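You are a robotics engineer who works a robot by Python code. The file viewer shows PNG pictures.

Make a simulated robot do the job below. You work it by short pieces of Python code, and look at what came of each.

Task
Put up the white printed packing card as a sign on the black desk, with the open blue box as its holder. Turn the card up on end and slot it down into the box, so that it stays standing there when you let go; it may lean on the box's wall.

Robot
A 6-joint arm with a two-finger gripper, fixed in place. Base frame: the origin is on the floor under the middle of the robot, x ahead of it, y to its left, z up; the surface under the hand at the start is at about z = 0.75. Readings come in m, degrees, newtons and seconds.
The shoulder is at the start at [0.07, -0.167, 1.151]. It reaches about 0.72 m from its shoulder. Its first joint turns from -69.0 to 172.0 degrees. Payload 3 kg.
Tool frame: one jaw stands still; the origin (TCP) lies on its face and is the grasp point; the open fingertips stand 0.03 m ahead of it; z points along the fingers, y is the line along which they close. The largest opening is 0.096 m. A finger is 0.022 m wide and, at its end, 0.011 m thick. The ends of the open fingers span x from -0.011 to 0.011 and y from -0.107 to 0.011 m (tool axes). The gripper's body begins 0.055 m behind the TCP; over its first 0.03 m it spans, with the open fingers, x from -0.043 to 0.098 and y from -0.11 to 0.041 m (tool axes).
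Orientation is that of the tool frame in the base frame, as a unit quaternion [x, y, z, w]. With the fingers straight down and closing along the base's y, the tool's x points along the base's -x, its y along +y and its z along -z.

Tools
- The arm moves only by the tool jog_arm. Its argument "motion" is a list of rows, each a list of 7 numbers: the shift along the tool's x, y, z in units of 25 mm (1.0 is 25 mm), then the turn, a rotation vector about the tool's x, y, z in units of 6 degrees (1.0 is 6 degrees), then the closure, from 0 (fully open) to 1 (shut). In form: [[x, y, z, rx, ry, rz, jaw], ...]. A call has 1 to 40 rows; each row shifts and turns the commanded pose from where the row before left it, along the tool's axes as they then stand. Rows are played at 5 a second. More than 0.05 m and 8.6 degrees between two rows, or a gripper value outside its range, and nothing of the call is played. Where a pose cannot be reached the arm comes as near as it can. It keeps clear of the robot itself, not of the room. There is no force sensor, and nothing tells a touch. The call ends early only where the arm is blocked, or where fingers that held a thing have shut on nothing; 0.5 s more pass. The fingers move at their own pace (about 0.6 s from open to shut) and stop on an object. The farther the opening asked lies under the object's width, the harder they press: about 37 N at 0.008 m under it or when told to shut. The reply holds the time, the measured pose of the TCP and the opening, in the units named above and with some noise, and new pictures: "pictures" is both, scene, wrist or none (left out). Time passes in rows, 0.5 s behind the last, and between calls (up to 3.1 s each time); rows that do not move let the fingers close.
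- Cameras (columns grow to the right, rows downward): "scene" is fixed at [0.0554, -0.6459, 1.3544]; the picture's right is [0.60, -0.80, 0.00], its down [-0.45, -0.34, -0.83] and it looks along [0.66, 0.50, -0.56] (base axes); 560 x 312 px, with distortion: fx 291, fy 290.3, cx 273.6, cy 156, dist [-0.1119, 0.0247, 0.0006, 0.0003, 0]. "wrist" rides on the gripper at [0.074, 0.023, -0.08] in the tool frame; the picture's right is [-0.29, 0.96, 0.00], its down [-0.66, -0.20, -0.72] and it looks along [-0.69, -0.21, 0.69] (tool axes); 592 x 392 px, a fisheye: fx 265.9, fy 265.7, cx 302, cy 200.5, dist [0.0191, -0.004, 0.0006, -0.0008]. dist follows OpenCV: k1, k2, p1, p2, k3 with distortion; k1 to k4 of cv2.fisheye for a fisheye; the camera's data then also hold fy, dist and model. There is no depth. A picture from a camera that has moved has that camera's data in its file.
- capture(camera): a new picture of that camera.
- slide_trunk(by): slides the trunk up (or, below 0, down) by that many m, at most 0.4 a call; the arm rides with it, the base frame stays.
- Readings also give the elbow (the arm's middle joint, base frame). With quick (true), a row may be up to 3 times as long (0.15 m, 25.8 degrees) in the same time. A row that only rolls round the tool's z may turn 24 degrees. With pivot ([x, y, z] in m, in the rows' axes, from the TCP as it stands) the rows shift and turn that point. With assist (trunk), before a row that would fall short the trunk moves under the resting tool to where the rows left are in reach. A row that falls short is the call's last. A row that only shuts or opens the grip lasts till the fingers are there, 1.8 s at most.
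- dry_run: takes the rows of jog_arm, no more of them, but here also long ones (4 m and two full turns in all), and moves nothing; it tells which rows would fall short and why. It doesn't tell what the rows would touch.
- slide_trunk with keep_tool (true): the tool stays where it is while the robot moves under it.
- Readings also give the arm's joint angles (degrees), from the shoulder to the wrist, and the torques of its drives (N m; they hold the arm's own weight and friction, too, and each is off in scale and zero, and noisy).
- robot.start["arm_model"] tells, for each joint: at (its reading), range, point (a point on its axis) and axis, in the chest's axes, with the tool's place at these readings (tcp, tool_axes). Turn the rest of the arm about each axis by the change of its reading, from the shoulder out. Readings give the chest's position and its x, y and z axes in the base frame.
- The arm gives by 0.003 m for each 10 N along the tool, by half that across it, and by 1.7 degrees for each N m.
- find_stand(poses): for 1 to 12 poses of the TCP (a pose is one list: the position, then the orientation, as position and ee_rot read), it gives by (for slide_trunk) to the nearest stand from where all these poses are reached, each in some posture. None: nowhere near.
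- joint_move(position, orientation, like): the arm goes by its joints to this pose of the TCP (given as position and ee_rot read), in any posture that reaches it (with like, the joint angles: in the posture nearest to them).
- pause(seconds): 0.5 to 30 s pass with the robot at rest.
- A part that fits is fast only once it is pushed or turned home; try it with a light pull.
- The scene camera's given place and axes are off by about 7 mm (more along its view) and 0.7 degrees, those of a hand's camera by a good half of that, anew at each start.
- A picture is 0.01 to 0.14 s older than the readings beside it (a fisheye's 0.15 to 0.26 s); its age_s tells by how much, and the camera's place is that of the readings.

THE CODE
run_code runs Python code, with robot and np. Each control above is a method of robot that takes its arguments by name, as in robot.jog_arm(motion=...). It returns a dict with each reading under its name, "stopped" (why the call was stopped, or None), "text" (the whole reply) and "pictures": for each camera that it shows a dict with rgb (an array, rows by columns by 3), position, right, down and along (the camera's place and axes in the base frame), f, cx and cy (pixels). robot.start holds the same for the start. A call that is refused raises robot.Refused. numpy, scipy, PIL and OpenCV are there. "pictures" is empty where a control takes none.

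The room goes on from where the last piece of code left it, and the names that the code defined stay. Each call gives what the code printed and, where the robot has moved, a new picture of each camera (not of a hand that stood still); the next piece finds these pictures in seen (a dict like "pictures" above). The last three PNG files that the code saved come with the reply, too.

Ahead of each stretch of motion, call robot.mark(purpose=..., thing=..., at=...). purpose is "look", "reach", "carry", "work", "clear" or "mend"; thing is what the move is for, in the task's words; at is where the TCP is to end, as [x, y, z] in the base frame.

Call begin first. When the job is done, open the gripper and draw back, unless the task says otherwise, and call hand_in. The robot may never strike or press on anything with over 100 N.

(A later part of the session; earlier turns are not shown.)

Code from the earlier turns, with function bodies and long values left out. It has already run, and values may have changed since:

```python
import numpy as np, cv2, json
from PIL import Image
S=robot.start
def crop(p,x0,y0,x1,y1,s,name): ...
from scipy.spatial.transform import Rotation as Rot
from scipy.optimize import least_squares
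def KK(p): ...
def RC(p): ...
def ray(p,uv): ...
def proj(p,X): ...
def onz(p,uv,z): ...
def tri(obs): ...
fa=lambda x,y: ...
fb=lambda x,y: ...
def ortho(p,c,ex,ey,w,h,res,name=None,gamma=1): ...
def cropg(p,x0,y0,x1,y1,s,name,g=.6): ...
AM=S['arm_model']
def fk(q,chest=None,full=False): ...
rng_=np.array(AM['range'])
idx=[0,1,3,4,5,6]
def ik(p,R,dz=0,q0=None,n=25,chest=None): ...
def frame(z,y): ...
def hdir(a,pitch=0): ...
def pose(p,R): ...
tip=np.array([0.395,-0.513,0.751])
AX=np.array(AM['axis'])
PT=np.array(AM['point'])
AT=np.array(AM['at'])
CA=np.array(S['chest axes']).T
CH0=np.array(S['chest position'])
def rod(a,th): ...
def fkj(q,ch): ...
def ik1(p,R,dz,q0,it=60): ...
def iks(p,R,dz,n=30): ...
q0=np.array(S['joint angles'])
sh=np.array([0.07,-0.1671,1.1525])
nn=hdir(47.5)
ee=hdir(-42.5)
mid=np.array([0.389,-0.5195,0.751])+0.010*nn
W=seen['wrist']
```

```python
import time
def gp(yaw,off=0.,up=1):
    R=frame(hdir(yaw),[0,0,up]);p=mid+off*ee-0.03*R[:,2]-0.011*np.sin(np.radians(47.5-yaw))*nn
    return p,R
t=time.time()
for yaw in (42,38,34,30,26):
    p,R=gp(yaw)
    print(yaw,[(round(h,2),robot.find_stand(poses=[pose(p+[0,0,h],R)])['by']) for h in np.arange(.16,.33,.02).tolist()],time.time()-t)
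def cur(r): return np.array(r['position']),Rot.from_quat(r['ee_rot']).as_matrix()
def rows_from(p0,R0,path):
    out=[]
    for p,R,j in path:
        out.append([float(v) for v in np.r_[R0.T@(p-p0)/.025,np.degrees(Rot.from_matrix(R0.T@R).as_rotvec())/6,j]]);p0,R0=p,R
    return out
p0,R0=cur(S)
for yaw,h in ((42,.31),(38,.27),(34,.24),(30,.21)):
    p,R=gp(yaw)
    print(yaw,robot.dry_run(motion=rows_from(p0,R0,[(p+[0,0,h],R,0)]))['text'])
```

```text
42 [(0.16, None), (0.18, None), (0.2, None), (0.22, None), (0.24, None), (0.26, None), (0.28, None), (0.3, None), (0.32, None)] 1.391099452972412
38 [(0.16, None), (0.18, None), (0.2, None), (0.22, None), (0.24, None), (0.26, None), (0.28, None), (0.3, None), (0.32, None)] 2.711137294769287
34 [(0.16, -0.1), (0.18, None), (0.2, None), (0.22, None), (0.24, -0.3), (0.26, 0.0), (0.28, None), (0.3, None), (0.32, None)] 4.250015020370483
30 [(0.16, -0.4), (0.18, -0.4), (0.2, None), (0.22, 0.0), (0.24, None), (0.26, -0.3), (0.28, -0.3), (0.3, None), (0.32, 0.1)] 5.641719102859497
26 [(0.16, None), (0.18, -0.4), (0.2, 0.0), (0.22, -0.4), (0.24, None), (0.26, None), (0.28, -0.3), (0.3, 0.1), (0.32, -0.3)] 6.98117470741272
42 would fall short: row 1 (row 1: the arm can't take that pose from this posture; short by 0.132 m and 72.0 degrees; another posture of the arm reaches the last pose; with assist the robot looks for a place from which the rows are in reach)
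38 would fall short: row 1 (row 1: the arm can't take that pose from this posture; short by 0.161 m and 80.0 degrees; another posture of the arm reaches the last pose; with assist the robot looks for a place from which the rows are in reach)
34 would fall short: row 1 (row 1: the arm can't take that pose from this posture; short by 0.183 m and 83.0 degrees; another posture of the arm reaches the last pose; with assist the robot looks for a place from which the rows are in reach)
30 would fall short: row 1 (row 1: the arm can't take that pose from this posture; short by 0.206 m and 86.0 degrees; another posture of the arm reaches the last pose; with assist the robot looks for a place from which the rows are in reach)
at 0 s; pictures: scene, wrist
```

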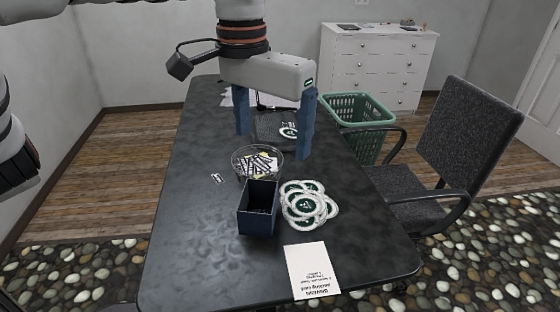

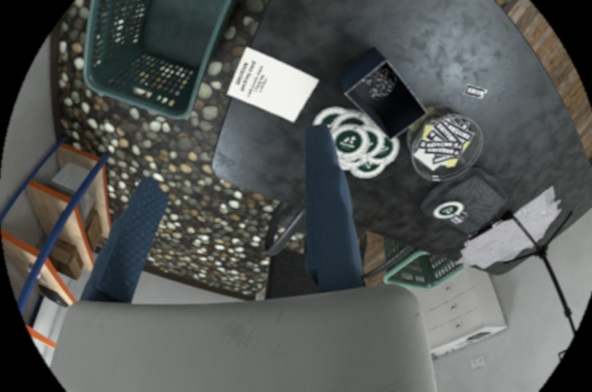

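```python
YAW=32
pg,Rg=gp(YAW,0.003)
for dz in (-.21,-.22,-.23,-.24,-.25):
    o=[]
    for pp in (pg,pg-0.015*Rg[:,2]+[0,0,.008],pg-0.035*Rg[:,2]+[0,0,.012]):
        q,e=ik1(pp,Rg,dz,[0,65,0,40,-20,90,150],200);o.append(str(q[idx].round(0).astype(int).tolist()) if e<5e-4 else 'x%.3f'%e)
    print(dz,*o)
ppre=pg-0.035*Rg[:,2]+[0,0,.012]
qpre,e=ik1(ppre+[0,0,.228],Rg,0,[0,65,0,40,-20,90,150],200);print(qpre,e)
for u in np.linspace(0,1,11):
    p,R,J,P=fkj(q0+(qpre-q0)*u,CH0);print(round(u,1),p,R[:,2],R[:,1],P[4])
bc=np.array([0.486,-0.274,0])
for ya in (120,135,-60):
  Rb=frame([0,0,-1],hdir(ya))@frame(hdir(45),[0,0,1]).T@Rg
  for dz in (-.1,0,.1,.2):
    for zt in (1.02,0.895):
        print(ya,dz,zt,[q[idx].round(0).astype(int).tolist() for q in iks(bc+[0,0,zt]-0.03*Rb[:,2],Rb,dz,25)])
```

```text
-0.21 [3, 61, 26, -17, 92, 155] [0, 62, 25, -15, 94, 155] [14, 62, 8, -27, 105, 154]
-0.22 [-4, 63, 32, -11, 89, 155] [-7, 65, 32, -7, 90, 155] [-3, 65, 24, -10, 96, 156]
-0.23 [-10, 66, 38, -4, 86, 155] [-15, 69, 38, 1, 87, 154] [-14, 69, 32, 0, 92, 155]
-0.24 [-18, 70, 43, 4, 83, 153] [-26, 73, 44, 12, 85, 151] [-26, 73, 40, 11, 89, 152]
-0.25 [-30, 76, 49, 16, 81, 149] x0.003 x0.002
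[-11.5879  67.7991   0.      30.8654  -2.4484  92.8847 155.0818] 3.6351891623369475e-05
0.0 [ 0.3519 -0.3768  1.1593] [-0.0009 -0.0014 -1.    ] [ 0.0005  1.     -0.0015] [ 0.352  -0.3766  1.3493]
0.1 [ 0.4276 -0.4383  1.1756] [ 0.3821 -0.0884 -0.9199] [0.2941 0.9553 0.0304] [ 0.355  -0.4215  1.3503]
0.2 [ 0.4801 -0.5059  1.2068] [ 0.6738 -0.2014 -0.7109] [0.478  0.8525 0.2116] [ 0.352  -0.4677  1.3418]
0.3 [ 0.5047 -0.5708  1.2412] [ 0.8475 -0.3065 -0.4334] [0.4955 0.7496 0.4388] [ 0.3436 -0.5126  1.3235]
0.4 [ 0.5051 -0.6231  1.2674] [ 0.9194 -0.3638 -0.1494] [0.3736 0.6894 0.6206] [ 0.3303 -0.5541  1.2957]
0.5 [ 0.4904 -0.6558  1.2763] [ 0.934  -0.3459  0.0893] [0.1804 0.6723 0.718 ] [ 0.313  -0.5901  1.2593]
0.6 [ 0.4702 -0.6666  1.262 ] [ 0.937  -0.2492  0.2449] [-0.0206  0.6602  0.7508] [ 0.2921 -0.6193  1.2154]
0.7 [ 0.449  -0.6578  1.2218] [ 0.9506 -0.0908  0.2968] [-0.1841  0.6052  0.7745] [ 0.2684 -0.6406  1.1653]
0.8 [ 0.4249 -0.6335  1.1573] [0.9634 0.1046 0.2468] [-0.2664  0.4754  0.8385] [ 0.2419 -0.6534  1.1103]
0.9 [ 0.3911 -0.597   1.0759] [0.9401 0.3163 0.1269] [-0.2162  0.2656  0.9395] [ 0.2125 -0.6572  1.0517]
1.0 [ 0.3409 -0.5507  0.991 ] [ 0.8481  0.5299 -0.    ] [ 0.0001 -0.0001  1.    ] [ 0.1797 -0.6515  0.991 ]
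120 -0.1 1.02 []
120 -0.1 0.895 [[-31, 141, 88, -29, 49, 143]]
120 0 1.02 [[-29, 142, 87, -28, 53, 143]]
120 0 0.895 [[-46, 141, 89, -27, 34, 140]]
120 0.1 1.02 [[-42, 140, 89, -28, 38, 141]]
120 0.1 0.895 [[-65, 144, 85, -8, 19, 123], [22, 16, 93, 23, -103, -27], [23, 33, 79, -141, 93, 145]]
120 0.2 1.02 [[-60, 143, 87, -15, 23, 129], [24, 17, 96, 24, -108, -26], [25, 35, 81, -140, 97, 146]]
120 0.2 0.895 [[20, 12, 75, 19, -84, -33], [21, 27, 62, -146, 76, 136]]
135 -0.1 1.02 []
135 -0.1 0.895 [[-33, 141, 85, -25, 53, 125]]
135 0 1.02 [[-30, 142, 84, -24, 57, 125]]
135 0 0.895 [[-48, 140, 86, -21, 37, 120], [35, 37, 82, -135, 110, 134]]
135 0.1 1.02 [[-44, 140, 87, -23, 41, 122], [38, 38, 82, -135, 113, 135]]
135 0.1 0.895 [[24, 17, 90, 27, -105, -42], [26, 33, 74, -139, 94, 128]]
135 0.2 1.02 [[-61, 143, 84, -9, 27, 109], [26, 18, 93, 28, -109, -40], [27, 35, 77, -138, 98, 130]]
135 0.2 0.895 [[22, 13, 71, 22, -86, -49], [24, 27, 57, -144, 78, 119]]
-60 -0.1 1.02 []
-60 -0.1 0.895 []
-60 0 1.02 []
-60 0 0.895 []
-60 0.1 1.02 []
-60 0.1 0.895 [[43, 3, 57, -5, -112, 146]]
-60 0.2 1.02 []
-60 0.2 0.895 [[49, 3, 25, -5, -85, 149]]
at 0 s; pictures: none, as the robot has not moved
```

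```python
def avg(cam,n=6):
    L=[robot.capture(camera=cam) for _ in range(n)]
    ps=[r['pictures'][cam] for r in L];p=dict(ps[-1])
    p['rgb']=np.mean([np.asarray(x['rgb'],float) for x in ps],0)
    for k in ('position','right','down','along'): p[k]=np.mean([x[k] for x in ps],0)
    return p,L
W0,L=avg('wrist');SC0,_=avg('scene');print(L[-1]['text'])
print('shelf foot',onz(W0,[110,250],0),onz(W0,[110,235],0.1))
tgt=ppre+[0,0,.228]
robot.mark(purpose='reach',thing='white printed packing card',at=[float(v) for v in pg])
r=robot.joint_move(position=[float(v) for v in tgt],orientation=pose(tgt,Rg)[3:],like=[float(v) for v in qpre])
print(r['text'],tgt)
```

```text
taken
shelf foot [ 1.6393 -2.933   0.    ] [ 1.3323 -2.4769  0.1   ]
time_s: 5.4
position: [0.3412, -0.554, 0.9899]
ee_rot: [0.343, 0.619, 0.618, 0.342]
opening: 0.0961
joint angles: [-14.1, 68.7, 0.0, 32.7, -0.2, 91.8, 154.5]
joint torques: [3.18, 13.53, -0.06, 0.62, 0.93, 0.45, 0.04]
elbow: [0.0732, -0.4106, 1.0534]
trunk travel left (down, up): [-0.729, 0.211]
chest position: [0.0, -0.0044, 1.1501]
chest axes: [[1.0, 0.0, 0.0002], [0.0, 1.0, 0.0033], [-0.0002, -0.0033, 1.0]] [ 0.3409 -0.5508  0.991 ]
at 5 s; pictures: scene, wrist
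```

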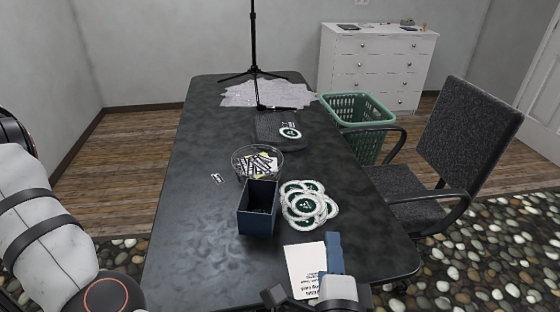

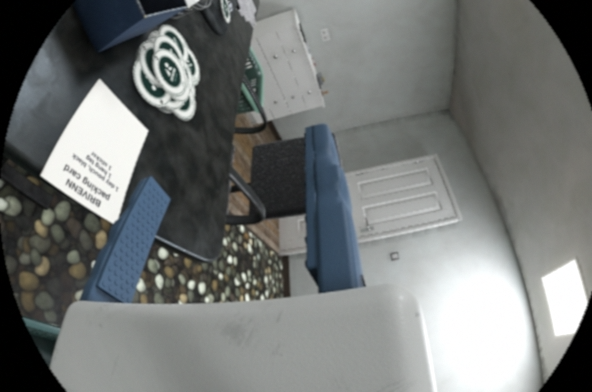

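```python
r1=r
W1,L=avg('wrist');SC1,_=avg('scene')
print([x['pictures']['wrist']['position'] for x in L],L[0].keys())
c=[0.389,-0.5195,0.751]
a=ortho(W0,c,ee,-nn,.3,.12,.00025,gamma=.6);b=ortho(W1,c,ee,-nn,.3,.12,.00025,gamma=.6)
Image.fromarray(np.vstack([a,b])).save('a.png')
cropg(W1,0,0,260,310,4,'b.png',.7)
def overlay(p,lines,x0,y0,x1,y1,s,name,g=.7):
    im=(255*(np.asarray(p['rgb'])/255.)**g).astype(np.uint8)
    im=np.array(Image.fromarray(im).crop((x0,y0,x1,y1)).resize(((x1-x0)*s,(y1-y0)*s),Image.BICUBIC))
    for Ln,col in lines:
        Ln=np.array(Ln);X=np.vstack([np.linspace(Ln[i],Ln[i+1],15) for i in range(len(Ln)-1)])
        uv=(proj(p,X)+.5-[x0,y0])*s-.5
        cv2.polylines(im,[np.round(uv*16).astype(np.int32)],False,col,1,cv2.LINE_AA,4)
    Image.fromarray(im).save(name)
def fingerlines(p,R,o):
    Ls=[]
    for y0,y1 in ((0,.011),(-o,-o-.011)):
        Ls.append(([p+R@v for v in ([-.011,y0,-.03],[-.011,y0,.03],[.011,y0,.03],[.011,y0,-.03])],(255,0,0)))
        Ls.append(([p+R@v for v in ([-.011,y0,.03],[-.011,y1,.03],[.011,y1,.03],[.011,y0,.03])],(255,255,0)))
    return Ls
p1,R1=cur(r1)
overlay(W1,fingerlines(p1,R1,.096),70,100,370,320,4,'c.png')
```

```text
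[array([ 0.2339, -0.5328,  1.0116]), array([ 0.2339, -0.5328,  1.0116]), array([ 0.2339, -0.5328,  1.0116]), array([ 0.2339, -0.5328,  1.0116]), array([ 0.2339, -0.5328,  1.0116]), array([ 0.2339, -0.5328,  1.0116])] dict_keys(['stopped', 'text', 'taken', 'pictures'])
at 5 s; pictures: a.png, b.png, c.png
```

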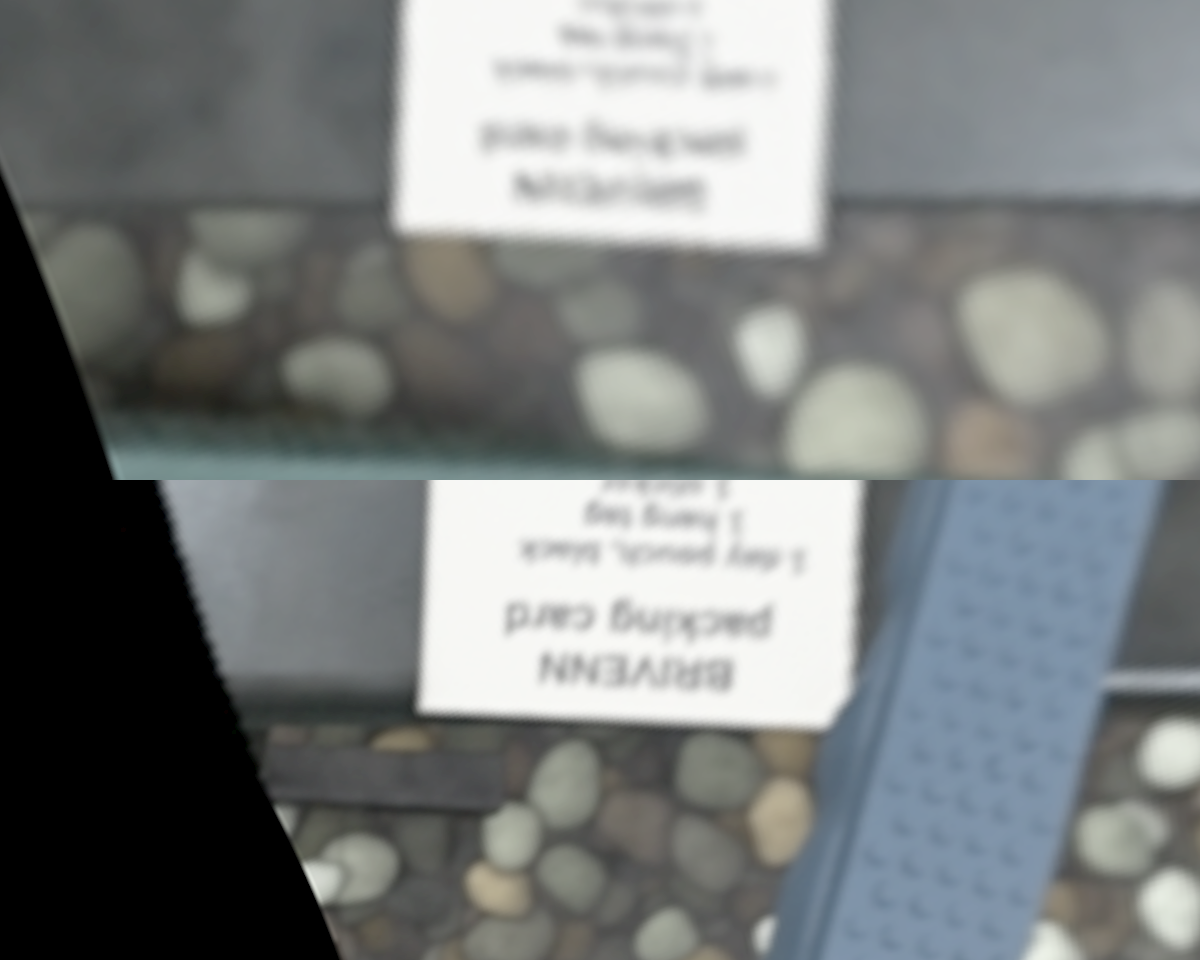

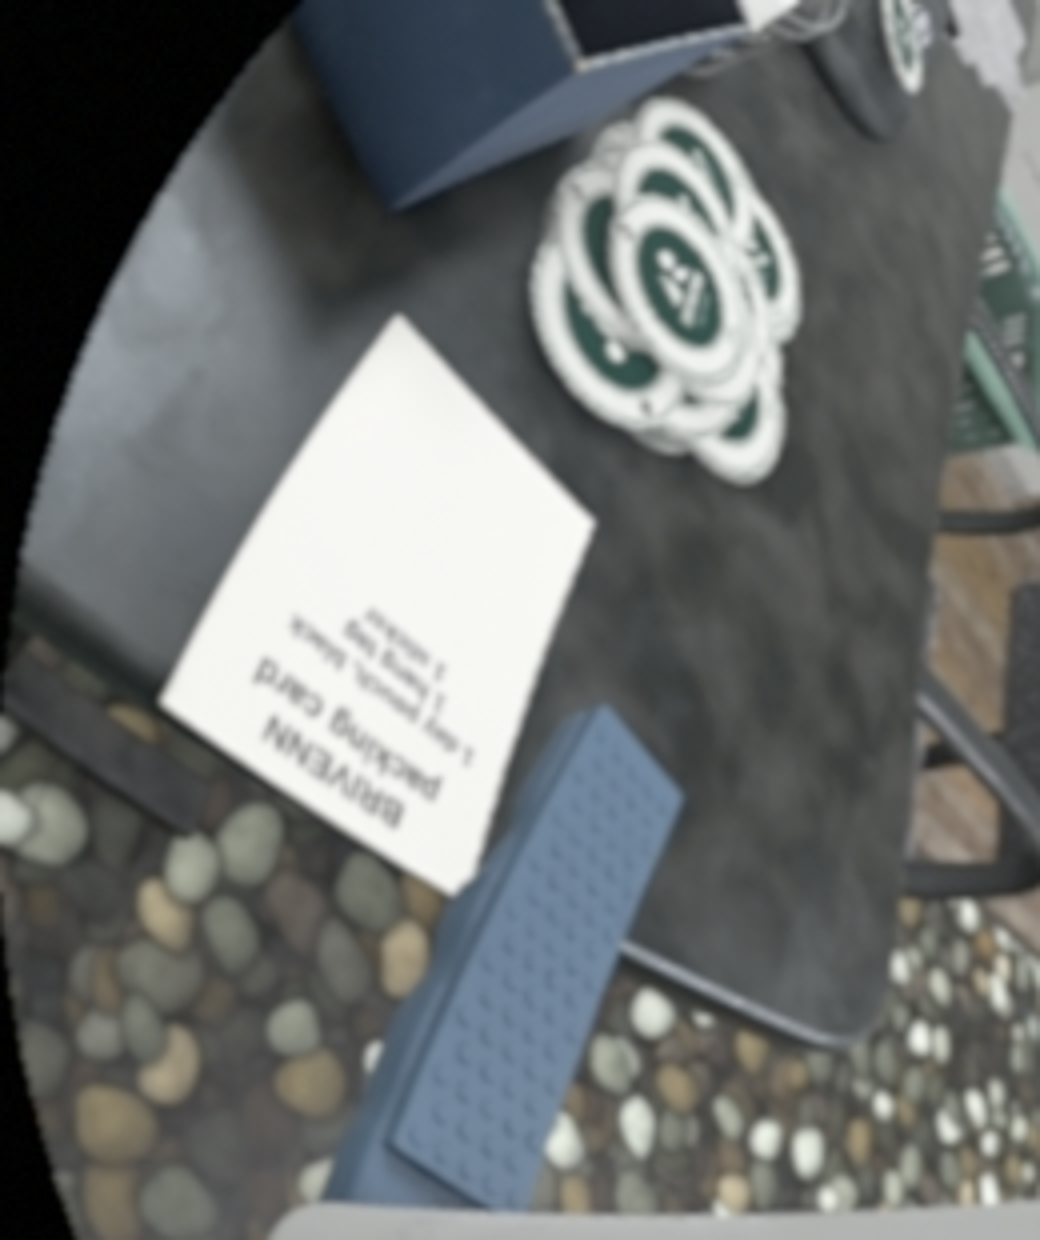

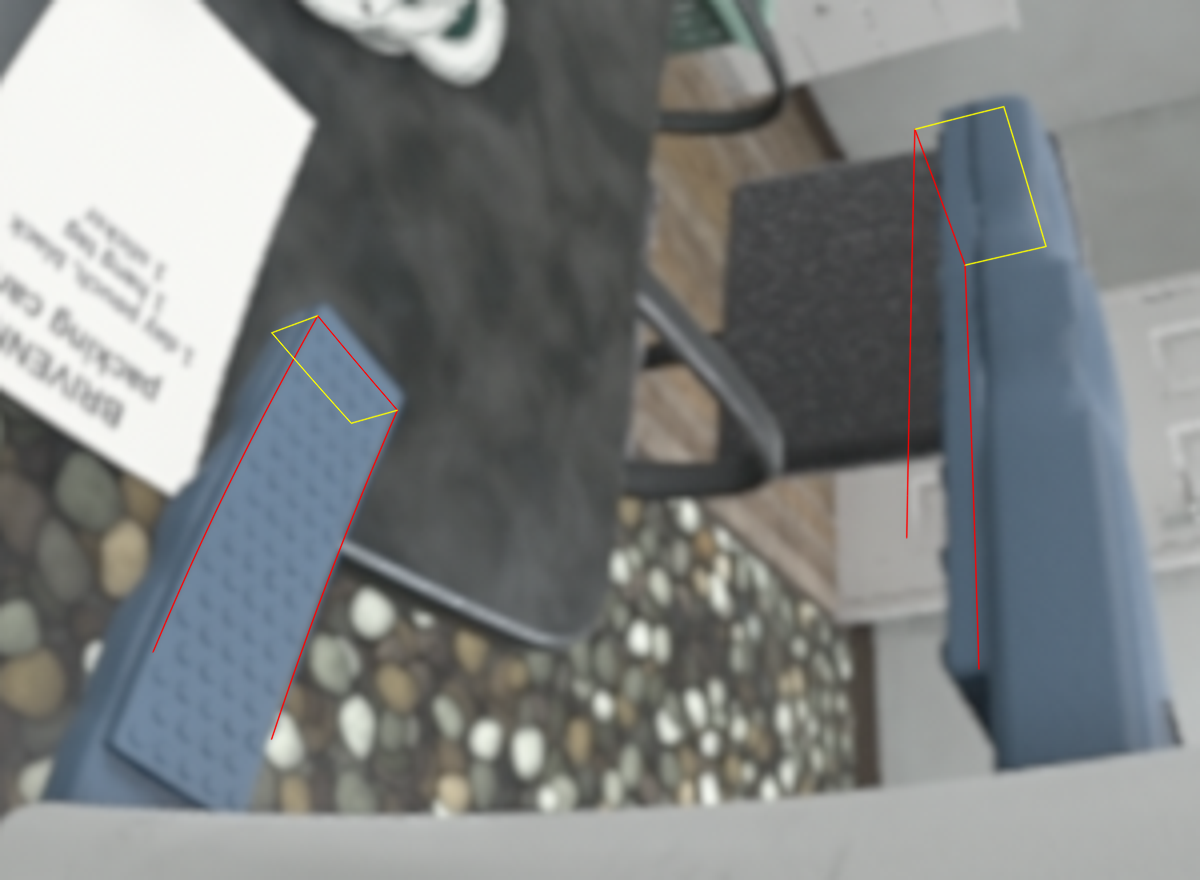

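```python
from scipy.ndimage import map_coordinates
def toolpose_from_cam(p):
    # nominal mount, from the start reading
    Rt=RC(p)@RCT.T; return np.array(p['position'])-Rt@PCT,Rt
def orth(M):
    u,_,v=np.linalg.svd(M);return u@v
print(R0.T@(W0['position']-p0),R1.T@(W1['position']-p1));print(R0.T@RC(W0));print(R1.T@RC(W1))
PCT=(R0.T@(W0['position']-p0)+R1.T@(W1['position']-p1))/2;RCT=orth((R0.T@RC(W0)+R1.T@RC(W1))/2)
def adj(p,d):  # d: shift (camera axes), rotvec (camera axes)
    q=dict(p);R=orth(RC(p));q['position']=np.array(p['position'])+R@d[:3];R=R@Rot.from_rotvec(d[3:6]).as_matrix()
    q['right'],q['down'],q['along']=R.T;return q
TC=dict(W1);TC['position']=PCT;TC['right'],TC['down'],TC['along']=RCT.T
def edgepts(p,A,B,t0=.1,t1=.9,n=12,w=5,sign=0,ch=None,cam=None):
    cam=cam or p
    g=np.asarray(p['rgb'],float);g=g.mean(2) if ch is None else g@np.array(ch,float)
    out=[]
    for t in np.linspace(t0,t1,n):
        X=A+(B-A)*t;u=proj(cam,[X,X+(B-A)*.01]);d=u[1]-u[0];d/=np.linalg.norm(d);nrm=np.array([-d[1],d[0]])
        s_=np.arange(-w,w+.01,.1)
        v=np.mean([map_coordinates(g,((u[0]+k*d)[None]+s_[:,None]*nrm)[:,::-1].T,order=3,prefilter=False) for k in (-1,0,1)],0)
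        gr=np.gradient(v);gr=np.abs(gr) if sign==0 else gr*sign
        i=gr.argmax();m=(gr>.5*gr[i])&(np.abs(s_-s_[i])<2.5)
        out.append(u[0]+nrm*np.average(s_[m],weights=gr[m]-.5*gr[i]))
    return np.array(out)
def cardc(c):
    a=hdir(np.degrees(c[3]));b=np.array([a[1],-a[0],0]);m=np.array(c[:3])
    return [m-b*c[4]/2,m+b*c[4]/2,m+b*c[4]/2+a*c[5],m-b*c[4]/2+a*c[5]] # NL NR FR FL
def lineres(cam,uv,A,B):
    o=np.array(cam['position']);n_=np.cross(A-o,B-o);n_/=np.linalg.norm(n_);return ray(cam,uv)@n_*cam['f']
c0=np.array([0.389,-0.5195,0.751,np.radians(45),.106,.148])
OB=[]
def addcard(p,kind,c,rngs={},cam=None,w=5):
    C=cardc(c);E=[]
    for i in range(4):
        rg=rngs.get(i,(.1,.9))
        if rg: E.append((i,edgepts(p,C[i],C[(i+1)%4],*rg,cam=cam,w=w)))
    OB.append((p,kind,E))
addcard(SC0,'s',c0);addcard(W0,'w',c0+[.002,-.001,0,0,0,0]);addcard(W1,'w',c0+[.007,-.006,0,0,0,0],{0:(.1,.85),1:(.3,.9)})
fc=lambda x,y:np.array([70+x/4-.5,100+y/4-.5])
FP=[([.011,-.0961,.03],fc(324,302)),([-.011,-.0961,.03],fc(406,397)),([.011,0,.03],fc(942,111))]
FL=[([.011,0,-.03],[.011,0,.03],np.array([fc(941,200),fc(941,400)])),([.011,-.0961,-.03],[.011,-.0961,.03],np.array([fc(110,742),fc(112,738)])),([-.011,-.0961,-.03],[-.011,-.0961,.03],np.array([fc(343,545),fc(270,738)]))]
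def solve(verbose=True):
    nv=len(OB)
    def f(x):
        dw,ds,c,bias=x[:6],x[6:12],x[12:18],x[18:20];res=[dw[:3]/.003,dw[3:]/.006,ds[:3]/.007,ds[3:]/.012,bias/.4,[(c[4]-.105)/.002,(c[5]-.148)/.002]]
        C=cardc(c)
        for k,(p,kind,E) in enumerate(OB):
            dv=x[20+6*k:26+6*k];res+=[dv[:3]/.0004,dv[3:]/.0012]
            cam=adj(adj(p,dv),dw) if kind=='w' else adj(p,ds)
            for i,uv in E: res.append((lineres(cam,uv,C[i],C[(i+1)%4])-bias[int(kind=='s')])/.5)
        cam=adj(TC,dw)
        for X,uv in FP: res.append((proj(cam,X)[0]-uv)/.7)
        for A,B,uv in FL: res.append(lineres(cam,uv,np.array(A),np.array(B))/.7)
        return np.concatenate(res)
    r=least_squares(f,np.r_[np.zeros(12),c0,0,0,np.zeros(6*nv)],x_scale=np.r_[np.ones(18)*.003,1,1,np.ones(6*nv)*.001],loss='soft_l1')
    sd=np.sqrt(np.diag(np.linalg.inv(r.jac.T@r.jac)));x=r.x
    if verbose:
        print('wrist off (tool)',RCT@x[:3],np.degrees(x[3:6]),'scene',x[6:9],np.degrees(x[9:12]));print('card',x[12:18],np.degrees(x[15]),'sd',sd[12:18],'bias',x[18:20],'rms',np.sqrt(np.mean(r.fun**2)),'fingers',r.fun[-12:]*.7)
    return x
X=solve()
```

```text
[ 0.0745  0.0234 -0.0782] [ 0.0749  0.0215 -0.0797]
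[[-0.2938 -0.6604 -0.691 ]
 [ 0.9559 -0.2027 -0.2128]
 [ 0.0004 -0.7231  0.6909]]
[[-0.2929 -0.66   -0.6918]
 [ 0.9561 -0.2019 -0.2122]
 [ 0.0003 -0.7236  0.6902]]
wrist off (tool) [-0.0023 -0.0042  0.0004] [-0.0857 -0.1807 -0.2683] scene [ 0.0043 -0.0025  0.0054] [-0.4512  0.4055 -0.5265]
card [ 0.3942 -0.5277  0.7483  0.7868  0.1053  0.1481] 45.07786401440326 sd [0.0012 0.0009 0.0017 0.0039 0.001  0.0012] bias [0.331  0.2567] rms 0.2720109856060175 fingers [-0.0646 -0.389  -0.3858  0.2368 -0.423  -0.4613  0.0983 -0.0187 -0.3782 -0.2792  0.1255 -0.4383]
at 5 s; pictures: none, as the robot has not moved
```

```python
PCT=np.array([0.0743,0.0228,-0.0797]);TC['position']=PCT
r2=robot.slide_trunk(by=-0.165);print(r2['text'])
W2,_=avg('wrist');SC2,_=avg('scene')
print(toolpose_from_cam(W2))
X=solve(False);cam=adj(W2,X[:6]);C=cardc(X[12:18])
overlay(cam,[(C+[C[0]],(0,255,0))]+fingerlines(*toolpose_from_cam(W2),.0961),70,20,370,320,4,'a.png')
```

```text
time_s: 7.9
position: [0.3417, -0.5536, 0.8254]
ee_rot: [0.342, 0.62, 0.619, 0.341]
opening: 0.0961
joint angles: [-13.2, 68.5, 0.0, 32.0, -1.0, 92.3, 154.8]
joint torques: [3.69, 12.73, -0.08, 0.31, 0.86, 0.42, 0.04]
elbow: [0.074, -0.4116, 0.8875]
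trunk travel left (down, up): [-0.564, 0.376]
chest position: [-0.0002, -0.0035, 0.9872]
chest axes: [[1.0, 0.0, 0.0002], [0.0, 1.0, 0.0031], [-0.0002, -0.0031, 1.0]]
(array([ 0.3414, -0.5536,  0.8246]), array([[-0.5297,  0.0011,  0.8482],
       [ 0.8482,  0.0007,  0.5296],
       [-0.    ,  1.    , -0.0014]]))
at 8 s; pictures: scene, wrist, a.png
```

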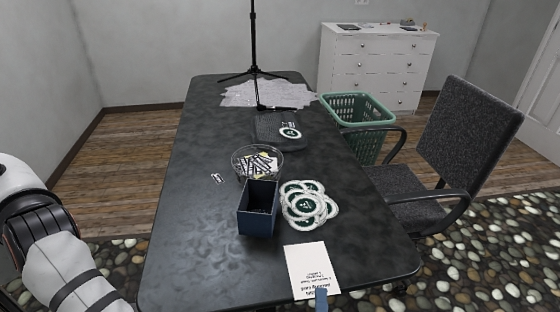

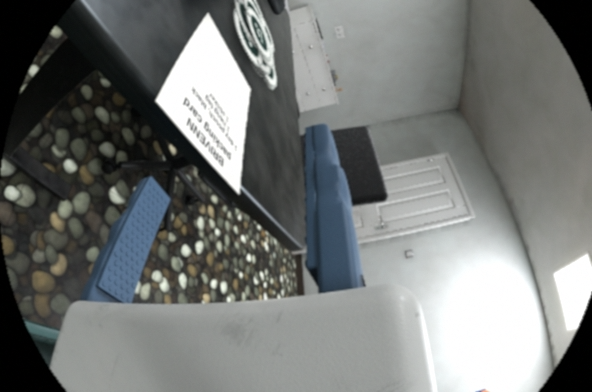

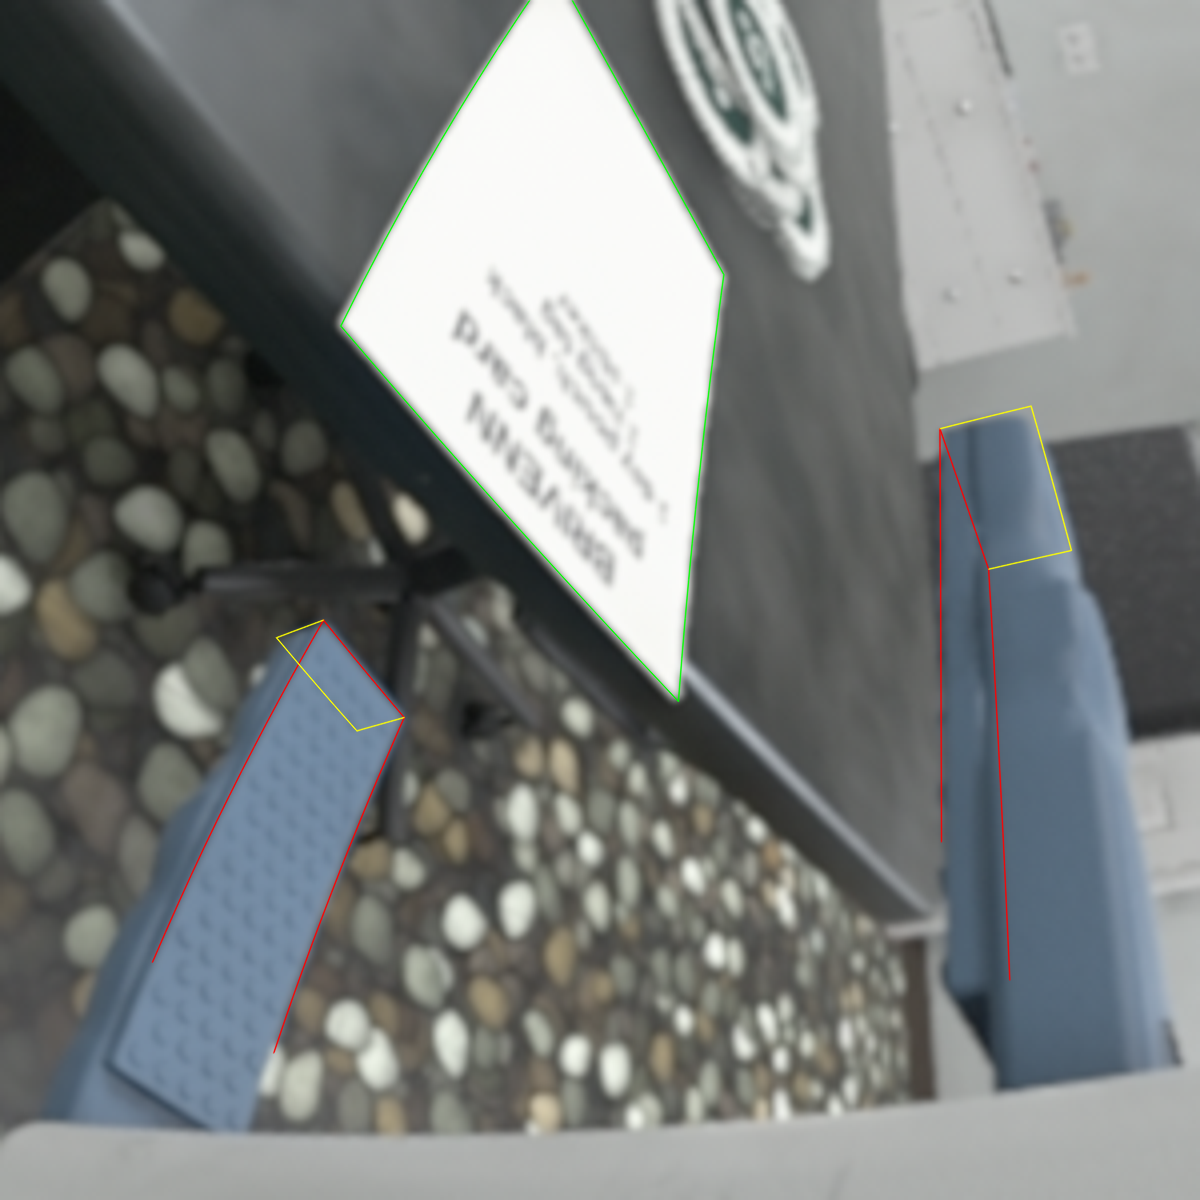

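```python
addcard(W2,'w',X[12:18],cam=adj(W2,X[:6]));X=solve()
def vcam(k):
    p,kind,_=OB[k];return adj(adj(p,X[20+6*k:26+6*k]),X[:6]) if kind=='w' else adj(p,X[6:12])
cm=X[12:15]
ims=[ortho(vcam(k),cm,ee,-nn,.3,.07,.00025,gamma=.55) for k in (0,1,2,3)]
for im in ims:
    for d in (0,10): im[140-4*d,::6]=(255,0,0)
Image.fromarray(np.vstack(ims)).save('a.png')
for k in (1,2,3):
    cam=vcam(k);g=np.asarray(cam['rgb'],float).mean(2)
    for e0,e1 in ((-.10,-.08),(.065,.10),(.125,.16)):
        ns=np.arange(0.002,.0221,.001);pr=[]
        for n_ in ns:
            uv=proj(cam,[cm+nn*n_+ee*e_ for e_ in np.linspace(e0,e1,12)]);pr.append(map_coordinates(g,uv[:,::-1].T,order=1).mean())
        print(k,e0,np.round(pr).astype(int))
```

```text
wrist off (tool) [-0.0018 -0.0048  0.0007] [-0.0905 -0.0608 -0.1131] scene [ 0.0037 -0.003   0.0058] [-0.4055  0.4753 -0.4195]
card [ 0.3946 -0.5269  0.7487  0.7839  0.1054  0.1483] 44.91653690280509 sd [0.0009 0.0005 0.0008 0.0036 0.0008 0.001 ] bias [0.2513 0.2388] rms 0.30390920048210474 fingers [-0.1443 -0.4735 -0.455   0.1155 -0.6627 -0.9391  0.2115 -0.1696 -0.6022 -0.5003  0.1135 -0.6072]
1 -0.1 [75 75 73 67 59 51 45 44 47 51 53 55 56 56 56 57 57 58 58 58 59]
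1 0.065 [73 71 69 65 61 57 56 60 67 75 83 88 90 91 91 91 90 90 90 90 90]
1 0.125 [ 70  68  65  62  59  59  63  73  86 100 112 121 124 125 124 122 120 119 117 117 117]
2 -0.1 [15 16 18 21 26 32 39 46 53 63 73 79 82 83 83 84 84 84 84 83 83]
2 0.065 [101 100 100  99  99  98  98  99  99  99  99  99  98  98  97  97  97  97  97  97  96]
2 0.125 [ 30  26  25  29  45  72 101 121 121 105  80  59  49  46  46  48  49  50  50  51  51]
3 -0.1 [27 29 33 38 43 47 54 68 83 91 90 87 86 86 86 86 86 86 86 86 86]
3 0.065 [ 34  49  76 107 131 140 131 108  81  62  51  47  47  46  46  46  46  46  46  46  47]
3 0.125 [ 43  55  72  92 108 116 114 102  87  72  62  57  56  56  57  57  57  58  58  58  58]
at 8 s; pictures: a.png
```

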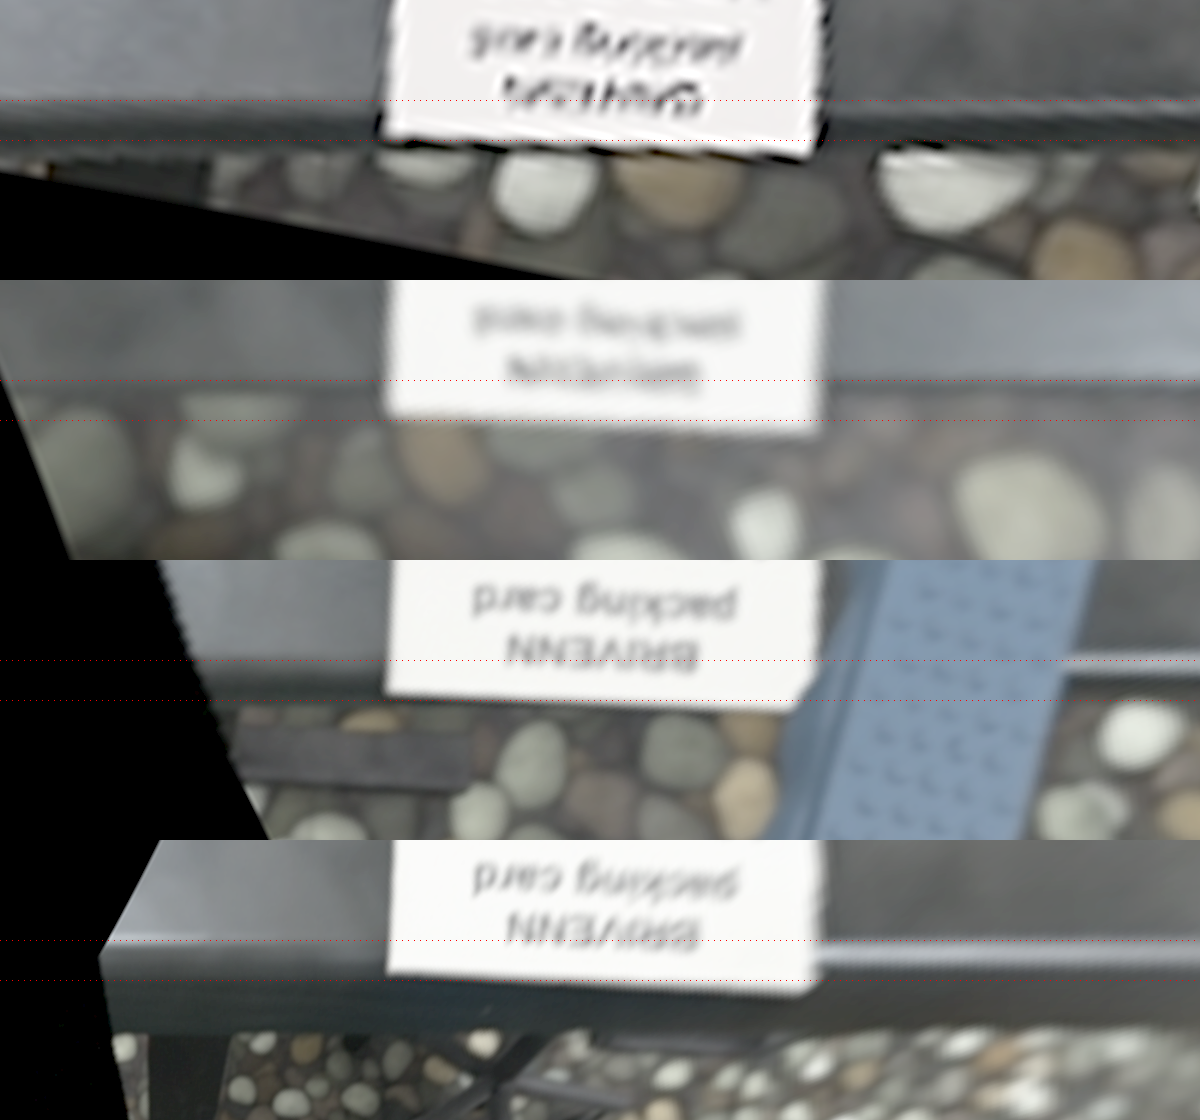

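```python
cm=X[12:15].copy()
def tp(n_,e_,h,pitch=0,yaw=YAW):
    R=frame(hdir(yaw,pitch),[0,0,1]);return cm+nn*n_+ee*e_+[0,0,h]-0.03*R[:,2],R
pc,Rc=toolpose_from_cam(W2)
def rel(p,R): 
    d=p+0.03*R[:,2]-cm;return np.array([d@nn,d@ee,d[2]])
print('tip now n,e,h',rel(pc,Rc))
qn=np.array(r2['joint angles']);dzn=r2['chest position'][2]-CH0[2]
bias=pc-fkj(qn,CH0+[0,0,dzn])[0];print('model bias',bias,dzn)
for d in (-.055,-.06,-.065,-.07,-.075,-.08):
    o=[]
    for a in ((.037,-.001,.002,2),(.013,-.002,-.001,2),(0.0005,-.003,.001,0)):
        p,R=tp(*a);q,e=ik1(p-bias,R,dzn+d,qn,200);o.append(str(q[idx].round(0).astype(int).tolist()) if e<5e-4 else 'x%.3f'%e)
    print(d,*o)
cam=vcam(3)
overlay(cam,fingerlines(*tp(.037,-.001,0,2),.0961),40,0,340,300,4,'a.png',.45)
```

```text
tip now n,e,h [-0.0268 -0.0131  0.0758]
model bias [ 0.0004 -0.0028 -0.003 ] -0.1653000000000001
-0.055 [-17, 68, 48, 0, 76, 153] [-8, 65, 37, -8, 85, 155] [1, 63, 27, -15, 92, 156]
-0.06 [-20, 70, 51, 4, 75, 152] [-12, 67, 39, -5, 83, 155] [-3, 64, 30, -11, 90, 156]
-0.065 [-25, 73, 53, 9, 75, 150] [-15, 69, 42, -1, 82, 154] [-6, 65, 33, -8, 89, 156]
-0.07 [-33, 78, 57, 19, 74, 146] [-19, 71, 45, 3, 81, 153] [-10, 67, 36, -4, 87, 156]
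-0.075 x0.005 [-24, 73, 47, 9, 80, 151] [-14, 69, 39, 0, 86, 155]
-0.08 x0.014 [-33, 78, 51, 18, 79, 147] [-18, 71, 42, 4, 85, 154]
at 8 s; pictures: a.png
```

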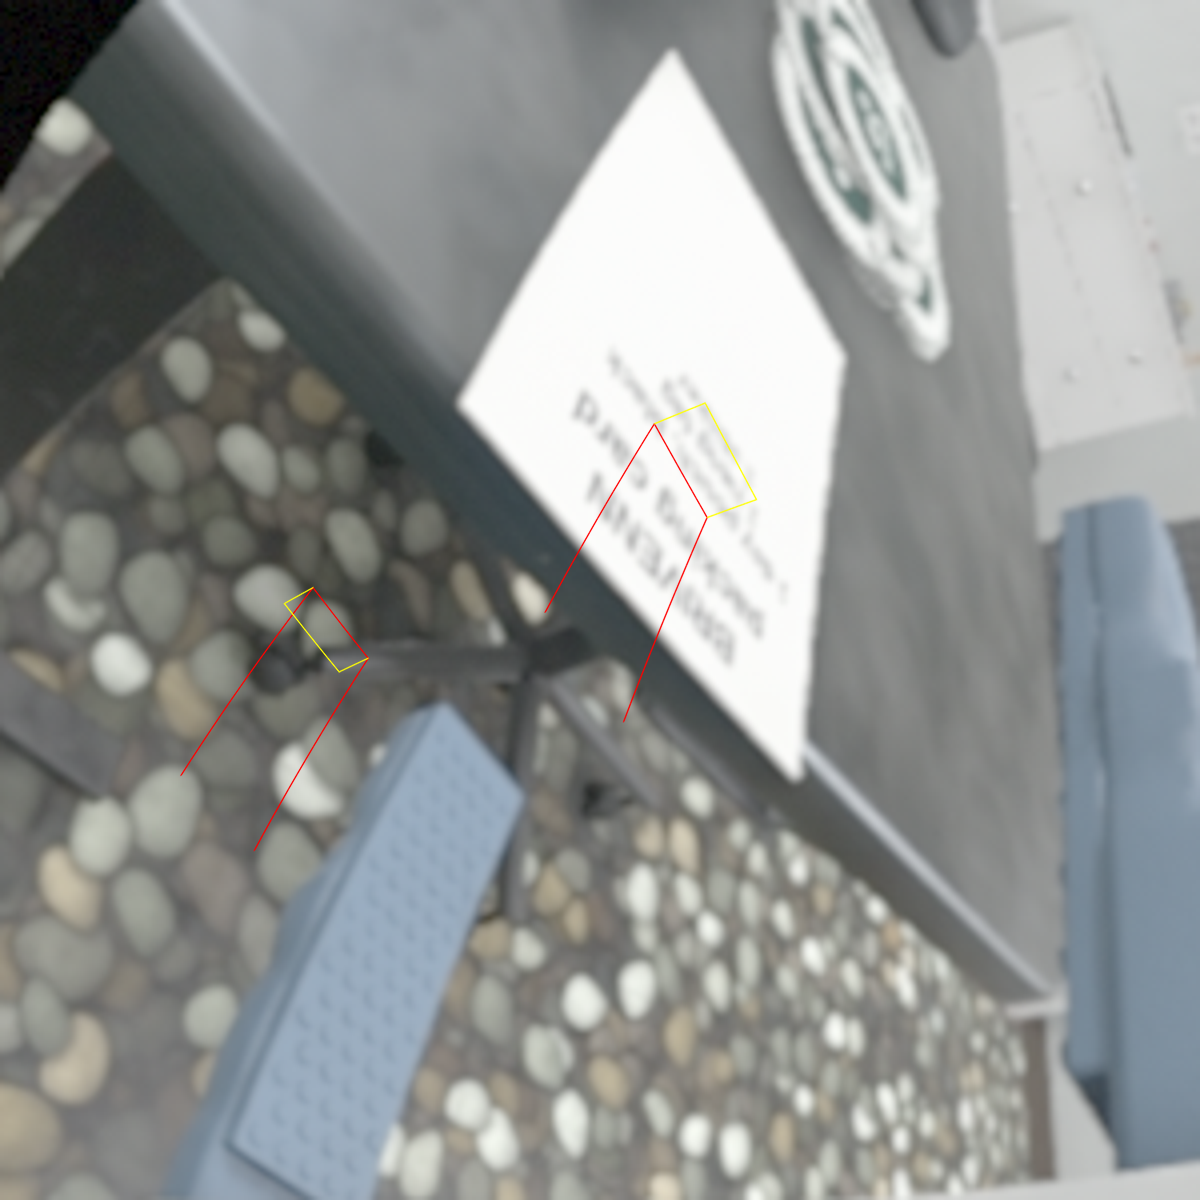

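```python
from scipy.spatial.transform import Slerp
def interp(pa,Ra,pb,Rb,n,ja=0,jb=None,ease=True):
    jb=ja if jb is None else jb;sl=Slerp([0,1],Rot.from_matrix([Ra,Rb]));out=[]
    for i in range(1,n+1):
        u=i/n;s_=(.5*u+.5*(3*u*u-2*u**3)) if ease else u
        out.append((pa+(pb-pa)*s_,sl(s_).as_matrix(),ja+(jb-ja)*u))
    return out
def now():
    p,R=toolpose_from_cam(robot.capture(camera='wrist')['pictures']['wrist']);return p,orth(R)
fl=lambda v:[float(x) for x in v]
pA,RA=tp(.038,-.001,.0035,2)
robot.mark(purpose='reach',thing='white printed packing card',at=fl(pA))
r3=robot.slide_trunk(by=-0.063);print(r3['text'])
W3,_=avg('wrist');pc,Rc=now();print(rel(pc,Rc))
addcard(W3,'w',X[12:18],{1:(.1,.55),2:(.45,.9)},cam=adj(W3,X[:6]),w=3.5);X=solve()
cm=X[12:15].copy();pA,RA=tp(.038,-.001,.0035,2);print(rel(pc,Rc))
C=cardc(X[12:18]);overlay(vcam(4),[(C+[C[0]],(0,255,0))]+fingerlines(pA,RA,.0961),70,0,370,300,4,'a.png',.55)
rows=rows_from(pc,Rc,interp(pc,Rc,pA,RA,6))
d=robot.dry_run(motion=rows);print(d['text'])
if 'fall short' not in d['text'] and rel(pc,Rc)[2]>.008:
    r4=robot.jog_arm(motion=rows);print(r4['text']);print(rel(*now()))
```

```text
time_s: 9.2
position: [0.3409, -0.5538, 0.7621]
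ee_rot: [0.343, 0.619, 0.618, 0.342]
opening: 0.0961
joint angles: [-12.5, 68.3, 0.0, 31.5, -1.6, 92.6, 155.0]
joint torques: [3.67, 12.73, -0.09, 0.18, 0.87, 0.42, 0.02]
elbow: [0.0759, -0.4106, 0.8245]
trunk travel left (down, up): [-0.501, 0.439]
chest position: [-0.0009, -0.003, 0.9238]
chest axes: [[1.0, 0.0, 0.0002], [0.0, 1.0, 0.0031], [-0.0002, -0.0031, 1.0]]
[-0.0285 -0.0137  0.0123]
Traceback (most recent call last):
  File "code16", line 16, in <module>
    addcard(W3,'w',X[12:18],{1:(.1,.55),2:(.45,.9)},cam=adj(W3,X[:6]),w=3.5);X=solve()
    ~~~~~~~^^^^^^^^^^^^^^^^^^^^^^^^^^^^^^^^^^^^^^^^^^^^^^^^^^^^^^^^^^^^^^^^^
  File "code12", line 37, in addcard
    if rg: E.append((i,edgepts(p,C[i],C[(i+1)%4],*rg,cam=cam,w=w)))
                       ~~~~~~~^^^^^^^^^^^^^^^^^^^^^^^^^^^^^^^^^^^
  File "code12", line 24, in edgepts
    out.append(u[0]+nrm*np.average(s_[m],weights=gr[m]-.5*gr[i]))
                        ~~~~~~~~~~^^^^^^^^^^^^^^^^^^^^^^^^^^^^^^
ZeroDivisionError: Weights sum to zero, can't be normalized
at 9 s; pictures: scene, wrist
```

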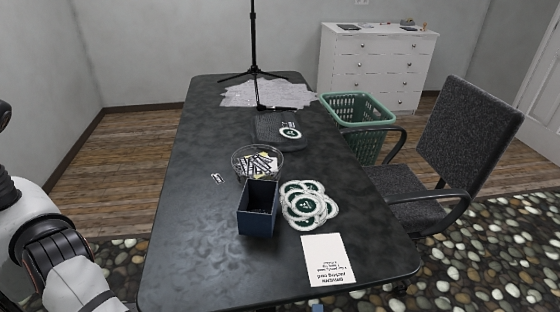

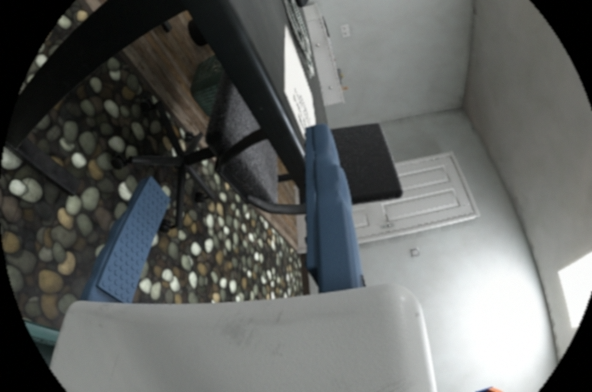

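```python
SC3,_=avg('scene');W3,_=avg('wrist')
crop(SC3,200,130,380,312,6,'a.png')
dd=np.abs(SC3['rgb']-SC2['rgb']).mean(2);Image.fromarray(np.clip(dd*4,0,255).astype(np.uint8)).resize((1120,624)).save('b.png')
cropg(W3,230,0,380,180,6,'c.png')
DW=X[:6].copy();DS=X[6:12].copy();CARD0=X[12:18].copy()
scam=adj(SC3,DS)
for uv in ((309,287),(356,282),(340,233),(301,235)):
    p=onz(scam,uv,cm[2]);print(p,(p-cm)@nn,(p-cm)@ee)
```

```text
[ 0.4023 -0.4995  0.7487] 0.02535627251910817 -0.012805368974781349
[ 0.4767 -0.5808  0.7487] 0.01566348253041427 0.09698781146636745
[ 0.5876 -0.4842  0.7487] 0.16179731663006502 0.11343810874131016
[ 0.5193 -0.4036  0.7487] 0.17513371962506774 0.008627552934863296
at 9 s; pictures: a.png, b.png, c.png
```

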